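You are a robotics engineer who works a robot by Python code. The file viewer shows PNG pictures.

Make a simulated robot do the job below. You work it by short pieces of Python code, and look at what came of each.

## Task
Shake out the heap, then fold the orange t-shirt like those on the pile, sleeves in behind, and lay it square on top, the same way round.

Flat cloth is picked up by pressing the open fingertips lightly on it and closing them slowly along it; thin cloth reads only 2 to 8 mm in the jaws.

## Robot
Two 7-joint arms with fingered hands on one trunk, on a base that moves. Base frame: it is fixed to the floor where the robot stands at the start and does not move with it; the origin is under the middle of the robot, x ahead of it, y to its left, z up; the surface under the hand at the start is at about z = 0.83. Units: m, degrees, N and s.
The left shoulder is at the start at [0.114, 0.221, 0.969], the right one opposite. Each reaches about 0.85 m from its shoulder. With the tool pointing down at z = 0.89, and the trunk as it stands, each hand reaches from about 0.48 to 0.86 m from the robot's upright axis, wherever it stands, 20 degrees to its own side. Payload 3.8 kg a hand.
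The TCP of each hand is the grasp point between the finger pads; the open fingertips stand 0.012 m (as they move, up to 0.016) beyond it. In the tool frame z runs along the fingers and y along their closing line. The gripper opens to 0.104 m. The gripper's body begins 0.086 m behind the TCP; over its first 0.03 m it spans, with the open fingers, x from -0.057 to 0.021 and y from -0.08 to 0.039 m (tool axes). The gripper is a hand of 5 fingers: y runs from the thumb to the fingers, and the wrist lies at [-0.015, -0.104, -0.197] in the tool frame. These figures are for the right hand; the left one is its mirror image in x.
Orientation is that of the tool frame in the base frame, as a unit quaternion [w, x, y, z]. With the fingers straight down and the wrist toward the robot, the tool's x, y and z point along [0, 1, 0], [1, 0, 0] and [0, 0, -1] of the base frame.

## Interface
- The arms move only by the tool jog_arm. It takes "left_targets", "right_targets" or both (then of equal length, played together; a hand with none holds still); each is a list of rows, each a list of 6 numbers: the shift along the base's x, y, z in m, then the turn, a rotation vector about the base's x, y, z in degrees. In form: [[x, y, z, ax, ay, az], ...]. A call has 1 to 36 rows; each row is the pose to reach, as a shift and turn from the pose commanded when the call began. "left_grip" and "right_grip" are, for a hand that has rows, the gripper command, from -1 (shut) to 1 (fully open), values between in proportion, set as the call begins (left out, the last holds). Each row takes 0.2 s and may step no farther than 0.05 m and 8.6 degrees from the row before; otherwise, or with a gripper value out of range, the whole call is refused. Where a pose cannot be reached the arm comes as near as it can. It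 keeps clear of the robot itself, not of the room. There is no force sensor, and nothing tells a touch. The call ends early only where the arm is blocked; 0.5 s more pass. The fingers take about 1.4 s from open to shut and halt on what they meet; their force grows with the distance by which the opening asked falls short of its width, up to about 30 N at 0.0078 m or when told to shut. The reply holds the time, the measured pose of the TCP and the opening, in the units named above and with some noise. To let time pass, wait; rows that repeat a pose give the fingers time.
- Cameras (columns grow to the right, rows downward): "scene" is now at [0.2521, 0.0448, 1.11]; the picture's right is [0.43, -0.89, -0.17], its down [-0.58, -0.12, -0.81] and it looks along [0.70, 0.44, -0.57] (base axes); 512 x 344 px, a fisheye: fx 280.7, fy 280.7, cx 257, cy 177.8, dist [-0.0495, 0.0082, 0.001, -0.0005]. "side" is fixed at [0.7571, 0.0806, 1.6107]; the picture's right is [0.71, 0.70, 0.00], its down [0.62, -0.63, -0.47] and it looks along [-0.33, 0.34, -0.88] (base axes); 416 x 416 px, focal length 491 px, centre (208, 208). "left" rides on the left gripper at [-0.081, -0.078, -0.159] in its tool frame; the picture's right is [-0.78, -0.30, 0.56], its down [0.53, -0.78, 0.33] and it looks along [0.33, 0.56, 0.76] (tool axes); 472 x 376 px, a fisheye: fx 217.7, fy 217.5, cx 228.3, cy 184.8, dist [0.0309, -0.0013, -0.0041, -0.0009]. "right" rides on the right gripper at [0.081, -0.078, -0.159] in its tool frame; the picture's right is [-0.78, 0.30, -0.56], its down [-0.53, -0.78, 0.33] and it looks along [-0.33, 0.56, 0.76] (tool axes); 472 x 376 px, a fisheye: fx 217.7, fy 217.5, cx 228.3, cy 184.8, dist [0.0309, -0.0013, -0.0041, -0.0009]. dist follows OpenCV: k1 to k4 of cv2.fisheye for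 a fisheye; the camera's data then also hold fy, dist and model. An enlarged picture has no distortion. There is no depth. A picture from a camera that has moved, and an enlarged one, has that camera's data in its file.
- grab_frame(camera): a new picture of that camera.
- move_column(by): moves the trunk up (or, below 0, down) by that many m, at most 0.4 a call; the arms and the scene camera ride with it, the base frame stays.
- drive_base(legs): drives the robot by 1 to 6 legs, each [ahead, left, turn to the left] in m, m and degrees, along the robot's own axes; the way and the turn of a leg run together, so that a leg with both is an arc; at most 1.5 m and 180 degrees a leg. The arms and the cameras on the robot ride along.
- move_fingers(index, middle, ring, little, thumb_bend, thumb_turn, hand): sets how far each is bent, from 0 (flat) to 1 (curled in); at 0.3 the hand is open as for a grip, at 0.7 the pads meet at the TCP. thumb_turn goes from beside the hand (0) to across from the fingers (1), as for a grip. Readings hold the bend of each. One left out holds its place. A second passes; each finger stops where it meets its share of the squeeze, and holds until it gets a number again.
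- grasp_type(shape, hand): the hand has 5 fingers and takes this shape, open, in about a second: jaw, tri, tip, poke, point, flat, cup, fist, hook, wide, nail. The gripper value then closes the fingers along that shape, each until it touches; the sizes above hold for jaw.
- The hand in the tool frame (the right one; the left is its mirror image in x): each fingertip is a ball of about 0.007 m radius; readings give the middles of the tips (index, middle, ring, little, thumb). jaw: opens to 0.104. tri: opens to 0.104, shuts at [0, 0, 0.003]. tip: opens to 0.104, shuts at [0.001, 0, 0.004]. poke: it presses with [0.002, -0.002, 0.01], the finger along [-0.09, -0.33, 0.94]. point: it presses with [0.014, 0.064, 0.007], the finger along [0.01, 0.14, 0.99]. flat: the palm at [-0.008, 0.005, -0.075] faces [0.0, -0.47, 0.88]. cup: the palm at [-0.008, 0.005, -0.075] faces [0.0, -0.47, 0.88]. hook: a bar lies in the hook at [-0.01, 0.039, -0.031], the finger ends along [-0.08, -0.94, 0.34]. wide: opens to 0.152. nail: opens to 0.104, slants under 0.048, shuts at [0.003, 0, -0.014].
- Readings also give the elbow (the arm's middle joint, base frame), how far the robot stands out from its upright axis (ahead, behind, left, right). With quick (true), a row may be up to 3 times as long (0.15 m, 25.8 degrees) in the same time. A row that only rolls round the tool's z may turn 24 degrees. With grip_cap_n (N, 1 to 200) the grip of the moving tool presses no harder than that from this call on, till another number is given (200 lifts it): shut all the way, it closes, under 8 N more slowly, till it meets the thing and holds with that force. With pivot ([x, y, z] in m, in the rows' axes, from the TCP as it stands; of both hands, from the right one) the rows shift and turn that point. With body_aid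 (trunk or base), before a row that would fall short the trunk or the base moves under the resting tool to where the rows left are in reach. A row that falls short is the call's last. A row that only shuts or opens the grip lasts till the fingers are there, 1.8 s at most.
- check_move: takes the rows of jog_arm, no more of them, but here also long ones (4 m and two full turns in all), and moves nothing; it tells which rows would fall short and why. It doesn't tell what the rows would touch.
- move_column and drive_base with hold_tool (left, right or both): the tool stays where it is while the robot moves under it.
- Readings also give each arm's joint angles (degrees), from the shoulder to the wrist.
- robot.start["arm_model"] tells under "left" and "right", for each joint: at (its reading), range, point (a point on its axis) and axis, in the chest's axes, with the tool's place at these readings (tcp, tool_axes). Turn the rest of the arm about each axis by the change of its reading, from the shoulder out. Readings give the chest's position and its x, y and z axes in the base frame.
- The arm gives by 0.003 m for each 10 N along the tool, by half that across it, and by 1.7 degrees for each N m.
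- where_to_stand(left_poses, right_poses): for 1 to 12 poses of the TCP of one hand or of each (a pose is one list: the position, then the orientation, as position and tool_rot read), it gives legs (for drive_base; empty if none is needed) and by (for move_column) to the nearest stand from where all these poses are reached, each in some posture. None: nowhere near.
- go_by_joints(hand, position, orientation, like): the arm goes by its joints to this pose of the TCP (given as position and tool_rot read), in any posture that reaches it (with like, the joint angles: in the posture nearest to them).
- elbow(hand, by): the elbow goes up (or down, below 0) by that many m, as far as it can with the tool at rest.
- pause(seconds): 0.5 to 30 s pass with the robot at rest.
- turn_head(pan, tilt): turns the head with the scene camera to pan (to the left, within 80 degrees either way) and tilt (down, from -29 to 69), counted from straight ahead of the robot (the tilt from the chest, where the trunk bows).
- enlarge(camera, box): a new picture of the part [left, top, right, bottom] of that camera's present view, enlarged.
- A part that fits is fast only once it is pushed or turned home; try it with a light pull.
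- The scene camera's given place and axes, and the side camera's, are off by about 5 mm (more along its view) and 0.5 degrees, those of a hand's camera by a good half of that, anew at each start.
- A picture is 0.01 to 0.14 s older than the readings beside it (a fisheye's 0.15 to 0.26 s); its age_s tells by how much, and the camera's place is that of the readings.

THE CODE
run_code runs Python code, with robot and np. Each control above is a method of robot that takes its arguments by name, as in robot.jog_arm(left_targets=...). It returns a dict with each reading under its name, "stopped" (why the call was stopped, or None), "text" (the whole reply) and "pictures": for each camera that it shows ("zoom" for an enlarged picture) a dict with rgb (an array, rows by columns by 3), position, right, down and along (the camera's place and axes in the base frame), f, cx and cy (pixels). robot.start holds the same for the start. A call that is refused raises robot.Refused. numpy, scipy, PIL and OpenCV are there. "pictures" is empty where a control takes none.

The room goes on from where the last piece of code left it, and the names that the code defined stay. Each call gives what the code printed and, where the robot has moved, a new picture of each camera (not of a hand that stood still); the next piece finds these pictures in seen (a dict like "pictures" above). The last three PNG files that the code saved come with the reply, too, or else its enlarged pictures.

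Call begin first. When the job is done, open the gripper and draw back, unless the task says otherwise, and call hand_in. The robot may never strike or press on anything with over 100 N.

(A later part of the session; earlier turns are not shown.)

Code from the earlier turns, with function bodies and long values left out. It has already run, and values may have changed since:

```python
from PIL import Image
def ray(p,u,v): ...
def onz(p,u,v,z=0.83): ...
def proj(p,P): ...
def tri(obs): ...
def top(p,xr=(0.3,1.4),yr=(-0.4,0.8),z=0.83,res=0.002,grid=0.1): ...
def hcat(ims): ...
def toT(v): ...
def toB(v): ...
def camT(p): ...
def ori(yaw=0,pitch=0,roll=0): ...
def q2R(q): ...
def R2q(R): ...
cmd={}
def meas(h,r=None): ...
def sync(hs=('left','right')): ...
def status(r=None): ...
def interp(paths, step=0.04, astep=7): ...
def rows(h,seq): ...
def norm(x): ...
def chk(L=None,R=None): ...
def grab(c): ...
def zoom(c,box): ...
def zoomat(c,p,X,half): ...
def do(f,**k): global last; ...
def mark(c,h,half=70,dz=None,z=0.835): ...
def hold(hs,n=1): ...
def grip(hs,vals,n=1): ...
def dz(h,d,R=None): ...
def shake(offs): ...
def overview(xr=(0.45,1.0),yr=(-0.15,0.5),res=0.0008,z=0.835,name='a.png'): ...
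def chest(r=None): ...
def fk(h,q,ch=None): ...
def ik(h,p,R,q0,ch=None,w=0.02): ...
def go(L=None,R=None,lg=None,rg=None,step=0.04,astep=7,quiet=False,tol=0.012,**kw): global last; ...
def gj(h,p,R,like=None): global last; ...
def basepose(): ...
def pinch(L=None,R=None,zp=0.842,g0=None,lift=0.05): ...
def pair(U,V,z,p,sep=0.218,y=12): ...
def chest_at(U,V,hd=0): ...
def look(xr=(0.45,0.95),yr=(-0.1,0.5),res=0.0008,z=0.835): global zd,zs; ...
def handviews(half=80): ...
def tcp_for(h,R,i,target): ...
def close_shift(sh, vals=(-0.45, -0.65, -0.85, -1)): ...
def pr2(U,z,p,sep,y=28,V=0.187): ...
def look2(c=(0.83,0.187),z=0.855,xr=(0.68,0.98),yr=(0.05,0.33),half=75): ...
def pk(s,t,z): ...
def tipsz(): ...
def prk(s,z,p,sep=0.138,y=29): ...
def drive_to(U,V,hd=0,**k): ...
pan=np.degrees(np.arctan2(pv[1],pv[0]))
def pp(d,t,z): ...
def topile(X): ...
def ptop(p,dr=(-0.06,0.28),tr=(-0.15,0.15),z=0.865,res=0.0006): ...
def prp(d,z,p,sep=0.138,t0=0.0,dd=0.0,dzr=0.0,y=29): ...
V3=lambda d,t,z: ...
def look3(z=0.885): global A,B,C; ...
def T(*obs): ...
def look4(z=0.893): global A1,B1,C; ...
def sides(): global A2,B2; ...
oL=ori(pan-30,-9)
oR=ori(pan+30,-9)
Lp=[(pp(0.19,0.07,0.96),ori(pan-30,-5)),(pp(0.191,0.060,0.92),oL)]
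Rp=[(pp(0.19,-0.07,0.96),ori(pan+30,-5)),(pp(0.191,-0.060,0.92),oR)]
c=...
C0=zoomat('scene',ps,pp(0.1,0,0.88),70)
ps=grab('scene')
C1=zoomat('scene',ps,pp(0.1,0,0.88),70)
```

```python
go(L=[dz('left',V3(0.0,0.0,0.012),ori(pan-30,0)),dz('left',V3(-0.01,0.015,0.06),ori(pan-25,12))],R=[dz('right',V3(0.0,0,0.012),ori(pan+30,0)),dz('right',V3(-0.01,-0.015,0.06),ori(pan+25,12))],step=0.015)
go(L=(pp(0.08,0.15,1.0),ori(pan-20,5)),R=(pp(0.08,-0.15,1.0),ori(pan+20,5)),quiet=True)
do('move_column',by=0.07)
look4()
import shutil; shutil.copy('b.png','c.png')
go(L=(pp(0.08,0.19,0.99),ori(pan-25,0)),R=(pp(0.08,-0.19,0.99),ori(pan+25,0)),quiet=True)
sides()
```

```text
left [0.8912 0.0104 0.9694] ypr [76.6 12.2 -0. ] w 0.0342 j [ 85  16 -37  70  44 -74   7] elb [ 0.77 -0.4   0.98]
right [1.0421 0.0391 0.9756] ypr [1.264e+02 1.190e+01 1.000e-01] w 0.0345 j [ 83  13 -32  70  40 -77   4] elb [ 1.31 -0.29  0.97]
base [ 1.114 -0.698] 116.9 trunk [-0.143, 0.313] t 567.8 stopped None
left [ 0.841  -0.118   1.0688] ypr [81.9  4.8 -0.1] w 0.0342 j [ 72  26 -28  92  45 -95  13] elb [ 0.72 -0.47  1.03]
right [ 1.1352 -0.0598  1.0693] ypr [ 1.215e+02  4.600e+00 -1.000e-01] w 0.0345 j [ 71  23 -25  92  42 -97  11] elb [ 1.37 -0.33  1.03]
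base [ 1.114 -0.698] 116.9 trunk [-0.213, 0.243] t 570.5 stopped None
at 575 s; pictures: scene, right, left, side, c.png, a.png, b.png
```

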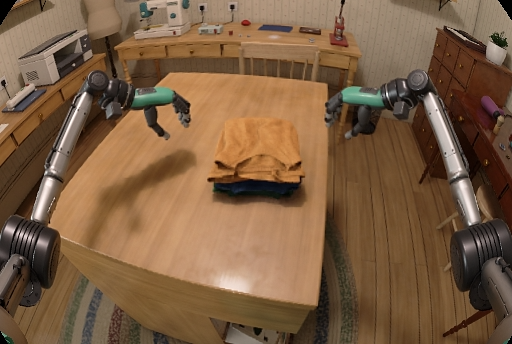

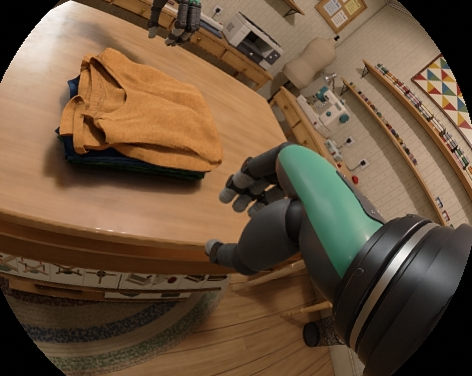

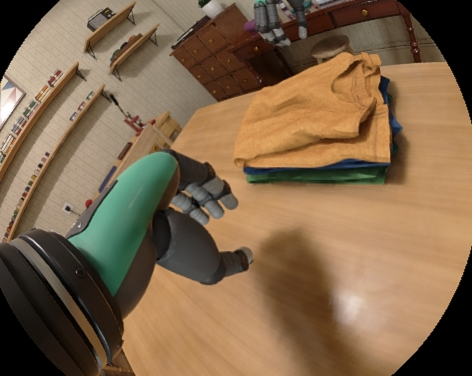

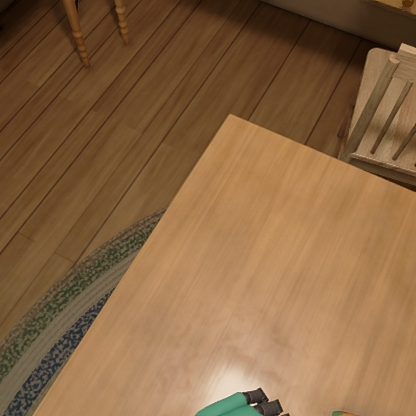

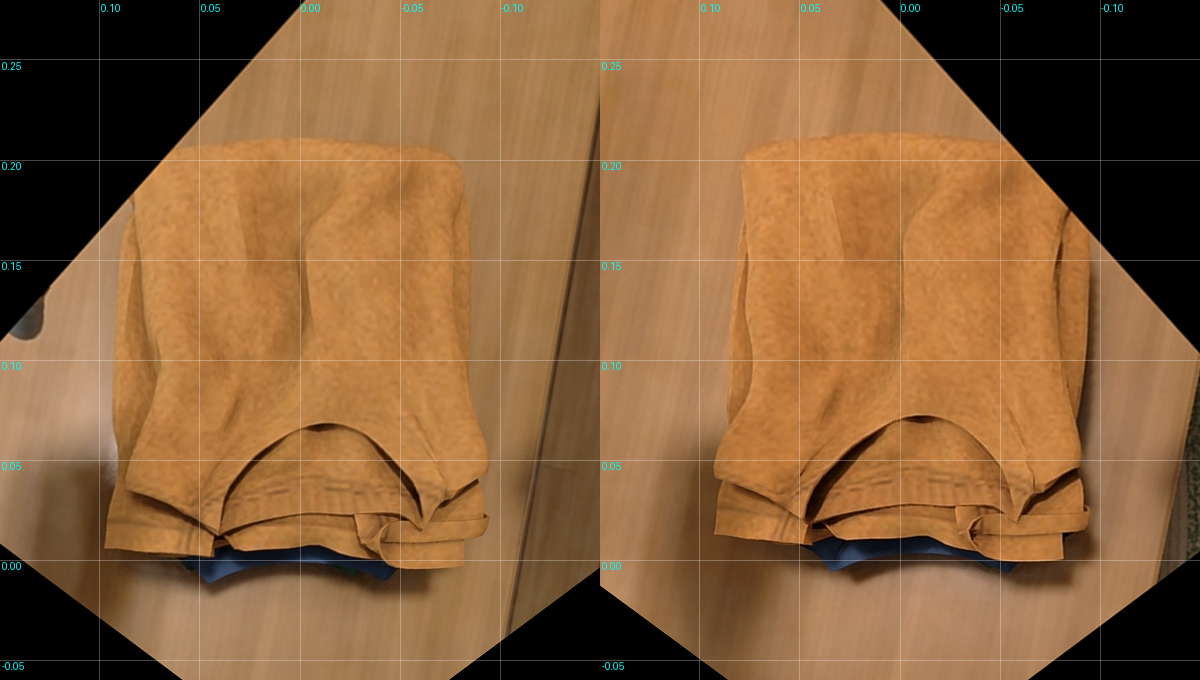

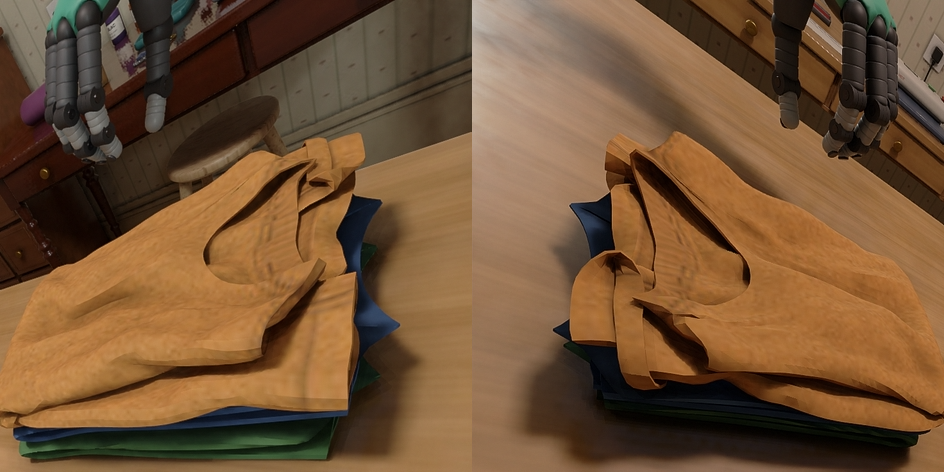

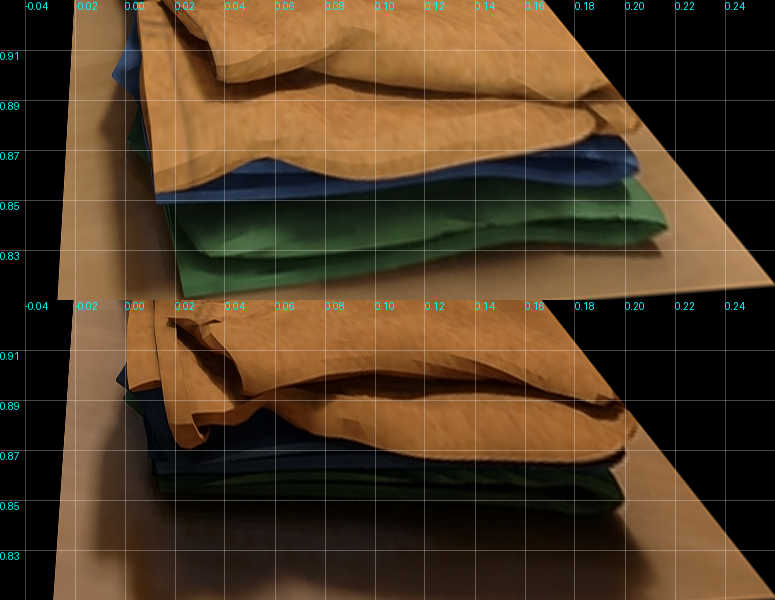

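```python
go(L=(pp(0.09,0.15,0.99),ori(pan-32,0)),R=(pp(0.09,-0.15,0.99),ori(pan+32,0)),lg=-0.75,rg=-0.75,quiet=True)
go(L=(pp(0.080,0.052,0.935),ori(pan-36,-2)),R=(pp(0.080,-0.056,0.935),ori(pan+36,-2)),step=0.025,quiet=True)
go(L=(pp(0.080,0.052,0.901),ori(pan-36,-2)),R=(pp(0.080,-0.056,0.901),ori(pan+36,-2)),step=0.004,quiet=True); tipsz()
go(L=dz('left',V3(-0.016,0.010,0)),R=dz('right',V3(-0.019,-0.002,0)),step=0.003)
go(R=dz('right',[0,0,0.045]),L=dz('left',[0,0,0.045]),step=0.008,quiet=True)
look4()
shutil.copy('b.png','c.png'); shutil.copy('a.png','d.png')
go(L=(pp(0.08,0.19,0.99),ori(pan-25,0)),R=(pp(0.08,-0.19,0.99),ori(pan+25,0)),quiet=True)
sides()
```

```text
left [0.8893 0.8891 0.8928 0.8909] 0.0125
right [0.8918 0.891  0.8941 0.8933] 0.0116
left [ 0.9317 -0.121   0.9005] ypr [65.4 -1.7 -0. ] w 0.0125 j [ 58  21 -37  89  44 -82   2] elb [ 0.76 -0.48  0.97]
right [ 1.051  -0.0985  0.9025] ypr [137.6  -1.6  -0.2] w 0.0116 j [ 57  17 -35  89  41 -84   2] elb [ 1.35 -0.37  0.96]
base [ 1.114 -0.698] 116.9 trunk [-0.213, 0.243] t 582.3 stopped None
at 588 s; pictures: scene, right, left, side, d.png, a.png, b.png
```

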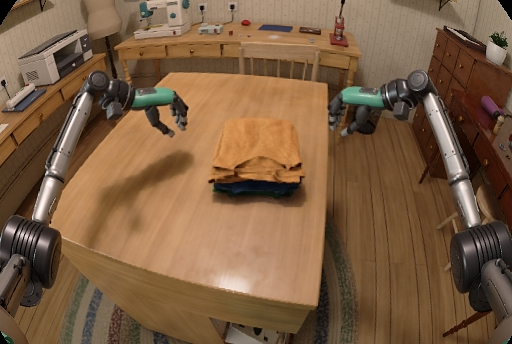

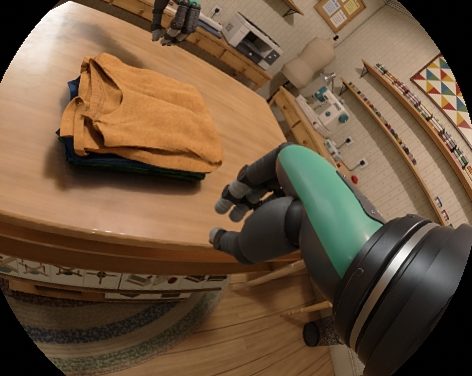

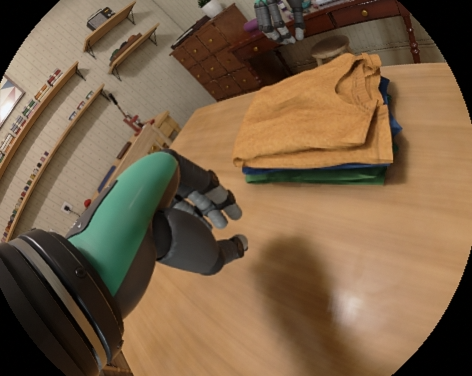

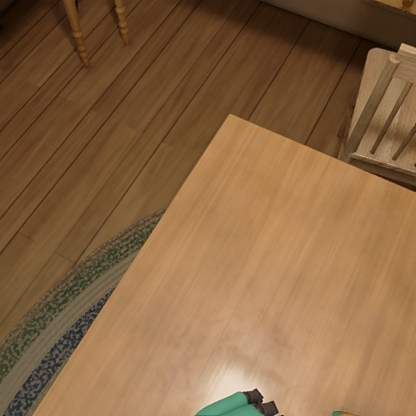

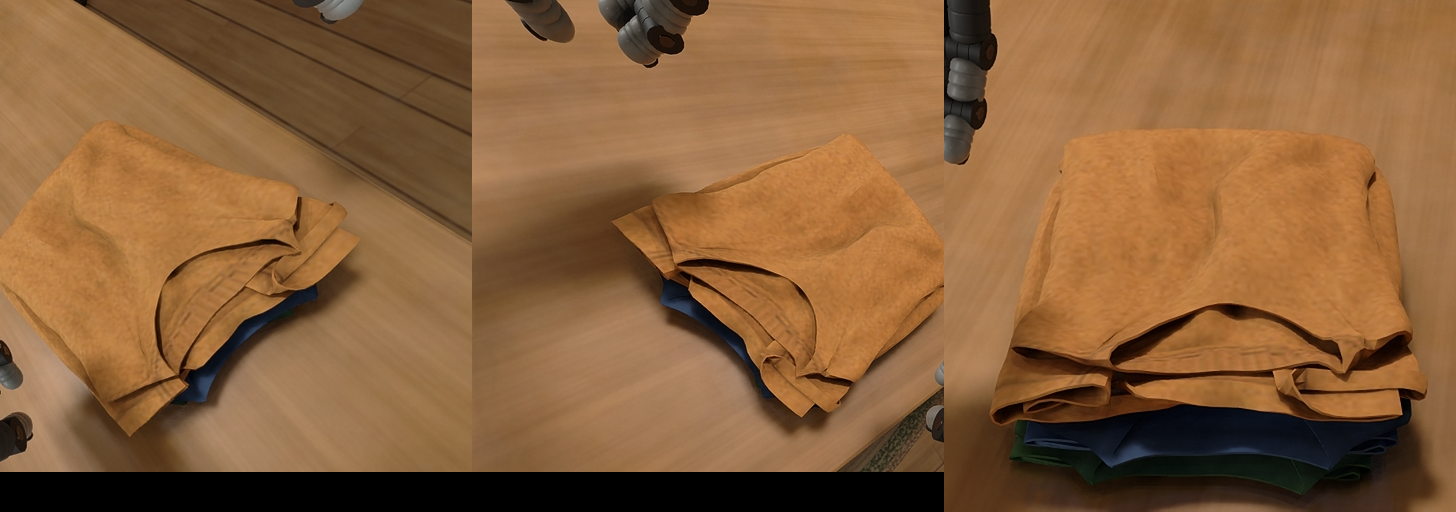

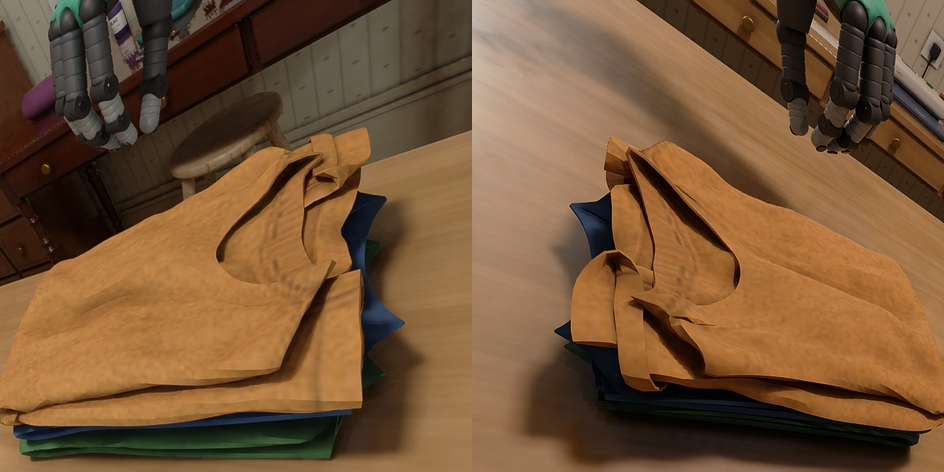

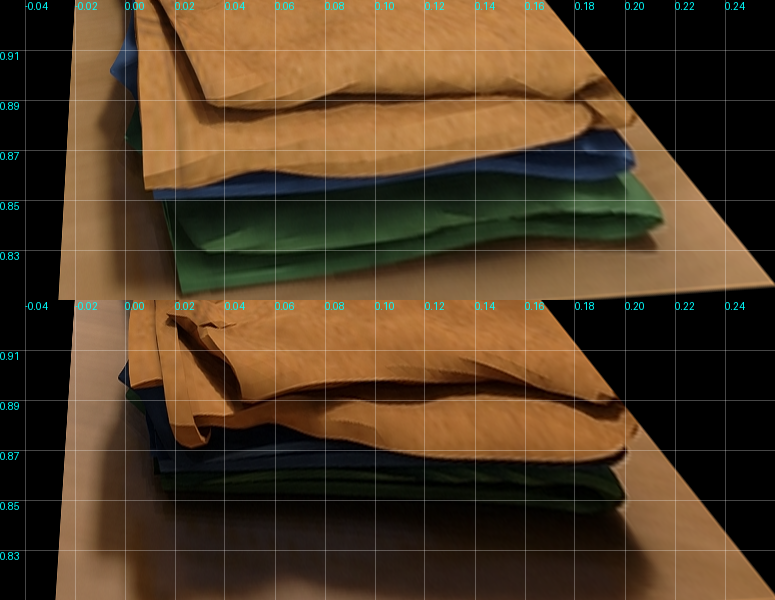

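```python
go(L=(pp(0.09,0.15,0.99),ori(pan-32,0)),R=(pp(0.09,-0.15,0.99),ori(pan+32,0)),quiet=True)
go(L=(pp(0.072,0.058,0.935),ori(pan-35,-2)),R=(pp(0.076,-0.058,0.935),ori(pan+35,-2)),step=0.025,quiet=True)
go(L=(pp(0.072,0.058,0.8945),ori(pan-35,-2)),R=(pp(0.076,-0.058,0.8945),ori(pan+35,-2)),step=0.004,quiet=True); tipsz()
go(L=dz('left',V3(-0.015,0.0,0)),R=dz('right',V3(-0.018,0.0,0)),step=0.003)
go(R=dz('right',[0,0,0.05]),L=dz('left',[0,0,0.05]),step=0.008,quiet=True)
look4()
shutil.copy('b.png','c.png'); 
go(L=(pp(0.08,0.19,0.99),ori(pan-25,0)),R=(pp(0.08,-0.19,0.99),ori(pan+25,0)),quiet=True)
sides()
```

```text
left [0.8827 0.8825 0.8864 0.8843] 0.0125
right [0.8852 0.8843 0.8874 0.8867] 0.0116
left [ 0.9368 -0.126   0.8948] ypr [66.3 -1.5  0.4] w 0.0136 j [ 57  22 -38  91  44 -81   5] elb [ 0.75 -0.48  0.97]
right [ 1.0514 -0.1019  0.8958] ypr [136.4  -2.   -0.2] w 0.0112 j [ 56  18 -36  90  41 -83   4] elb [ 1.35 -0.36  0.96]
base [ 1.114 -0.698] 116.9 trunk [-0.213, 0.243] t 596.0 stopped None
at 602 s; pictures: scene, side, c.png, a.png, b.png
```

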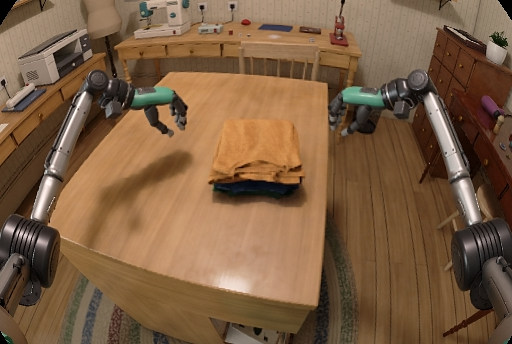

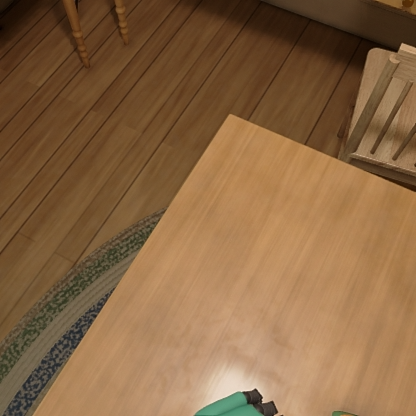

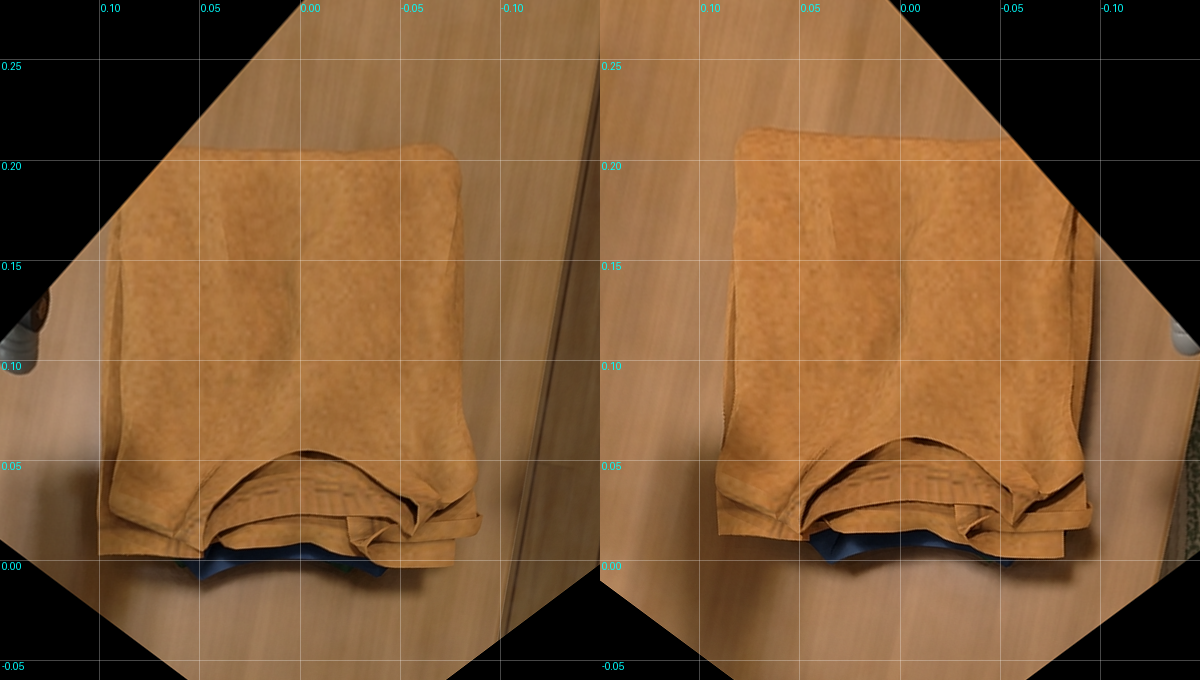

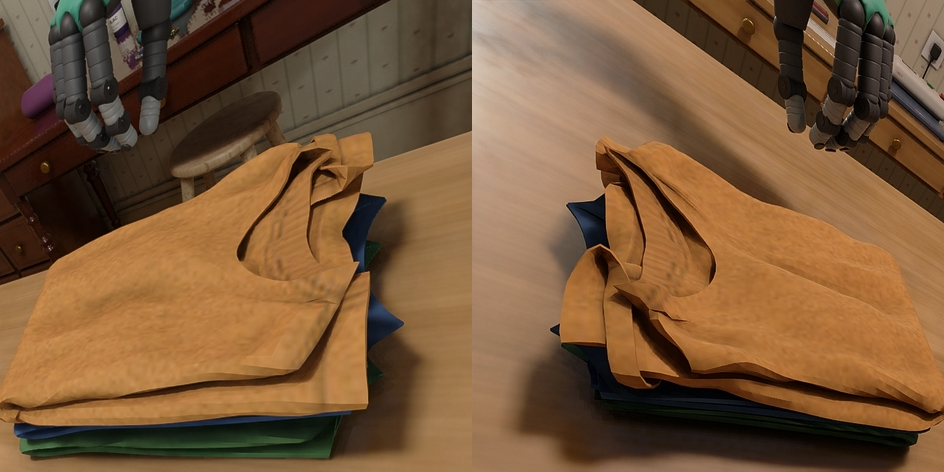

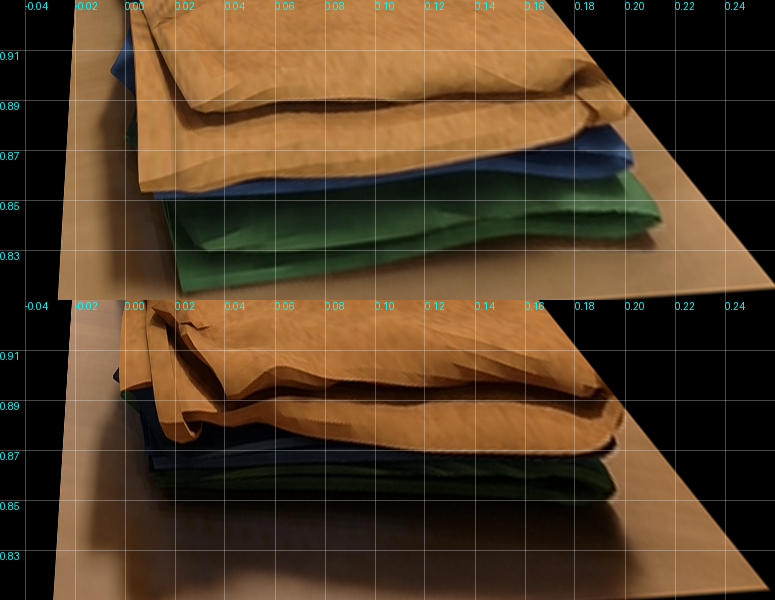

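```python
go(L=[(pp(0.08,0.22,1.02),ori(pan-30,8)),(pp(-0.03,0.26,1.1),ori(pan-20,8))],R=[(pp(0.08,-0.22,1.02),ori(pan+30,8)),(pp(-0.03,-0.26,1.1),ori(pan+20,8))],quiet=True)
go(L=[cmd['left']]*4,R=[cmd['right']]*4,lg=1,rg=1,quiet=True)
do('drive_base',legs=[[-0.15,0,0]])
do('pause',seconds=5)
ps=grab('scene'); C=zoomat('scene',ps,pp(0.1,0,0.875),45)
pl=grab('left'); A=zoomat('left',pl,pp(0.1,0,0.875),55); pr=grab('right'); B=zoomat('right',pr,pp(0.1,0,0.875),55)
hcat([Image.fromarray(x['rgb']) for x in(A,C,B)]).save('a.png')
```

```text
left [ 0.7873 -0.4076  1.1008] ypr [81.6  8.2  0.2] w 0.1004 j [ 56  49  -8 116  65 -99  14] elb [ 0.67 -0.73  1.02]
right [ 1.2956 -0.2974  1.1015] ypr [ 1.216e+02  8.200e+00 -1.000e-01] w 0.1032 j [  57   46   -7  116   62 -101   14] elb [ 1.52 -0.54  1.02]
base [ 1.148 -0.845] 117.4 trunk [-0.213, 0.243] t 609.1 stopped None
left [ 0.7867 -0.4081  1.1012] ypr [81.6  8.3  0.2] w 0.1004 j [ 56  49  -8 116  65 -99  14] elb [ 0.67 -0.73  1.02]
right [ 1.2957 -0.2979  1.102 ] ypr [121.7   8.3  -0.2] w 0.1032 j [  57   46   -7  116   62 -101   14] elb [ 1.52 -0.54  1.02]
base [ 1.148 -0.845] 117.4 trunk [-0.213, 0.243] t 614.1 stopped None
at 614 s; pictures: scene, right, left, side, a.png
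```

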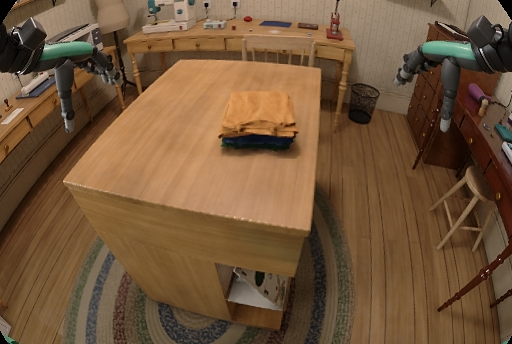

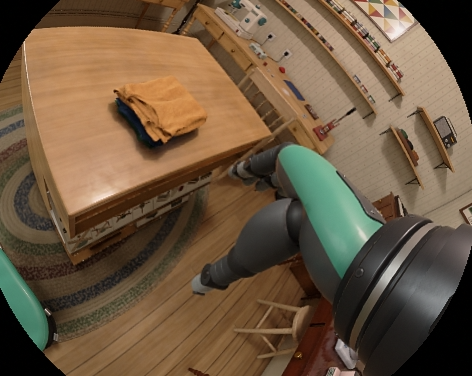

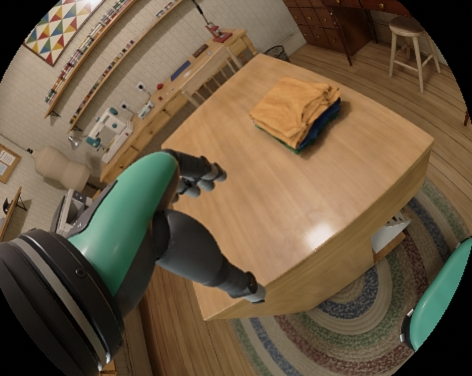

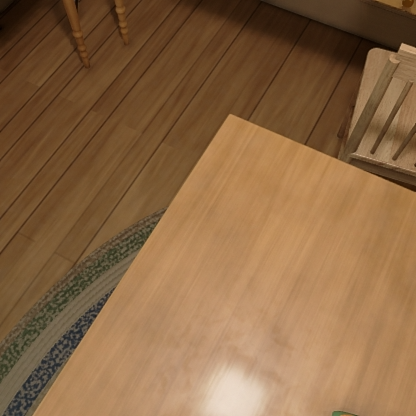

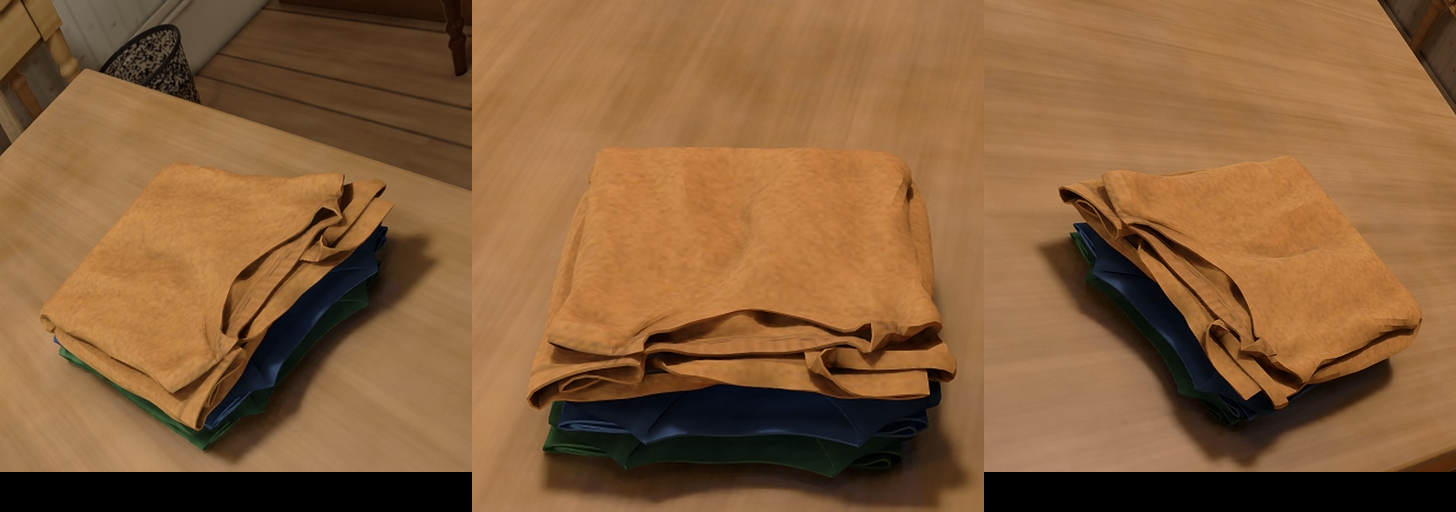

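Request:
hand_in()

```text
Handed in.
```

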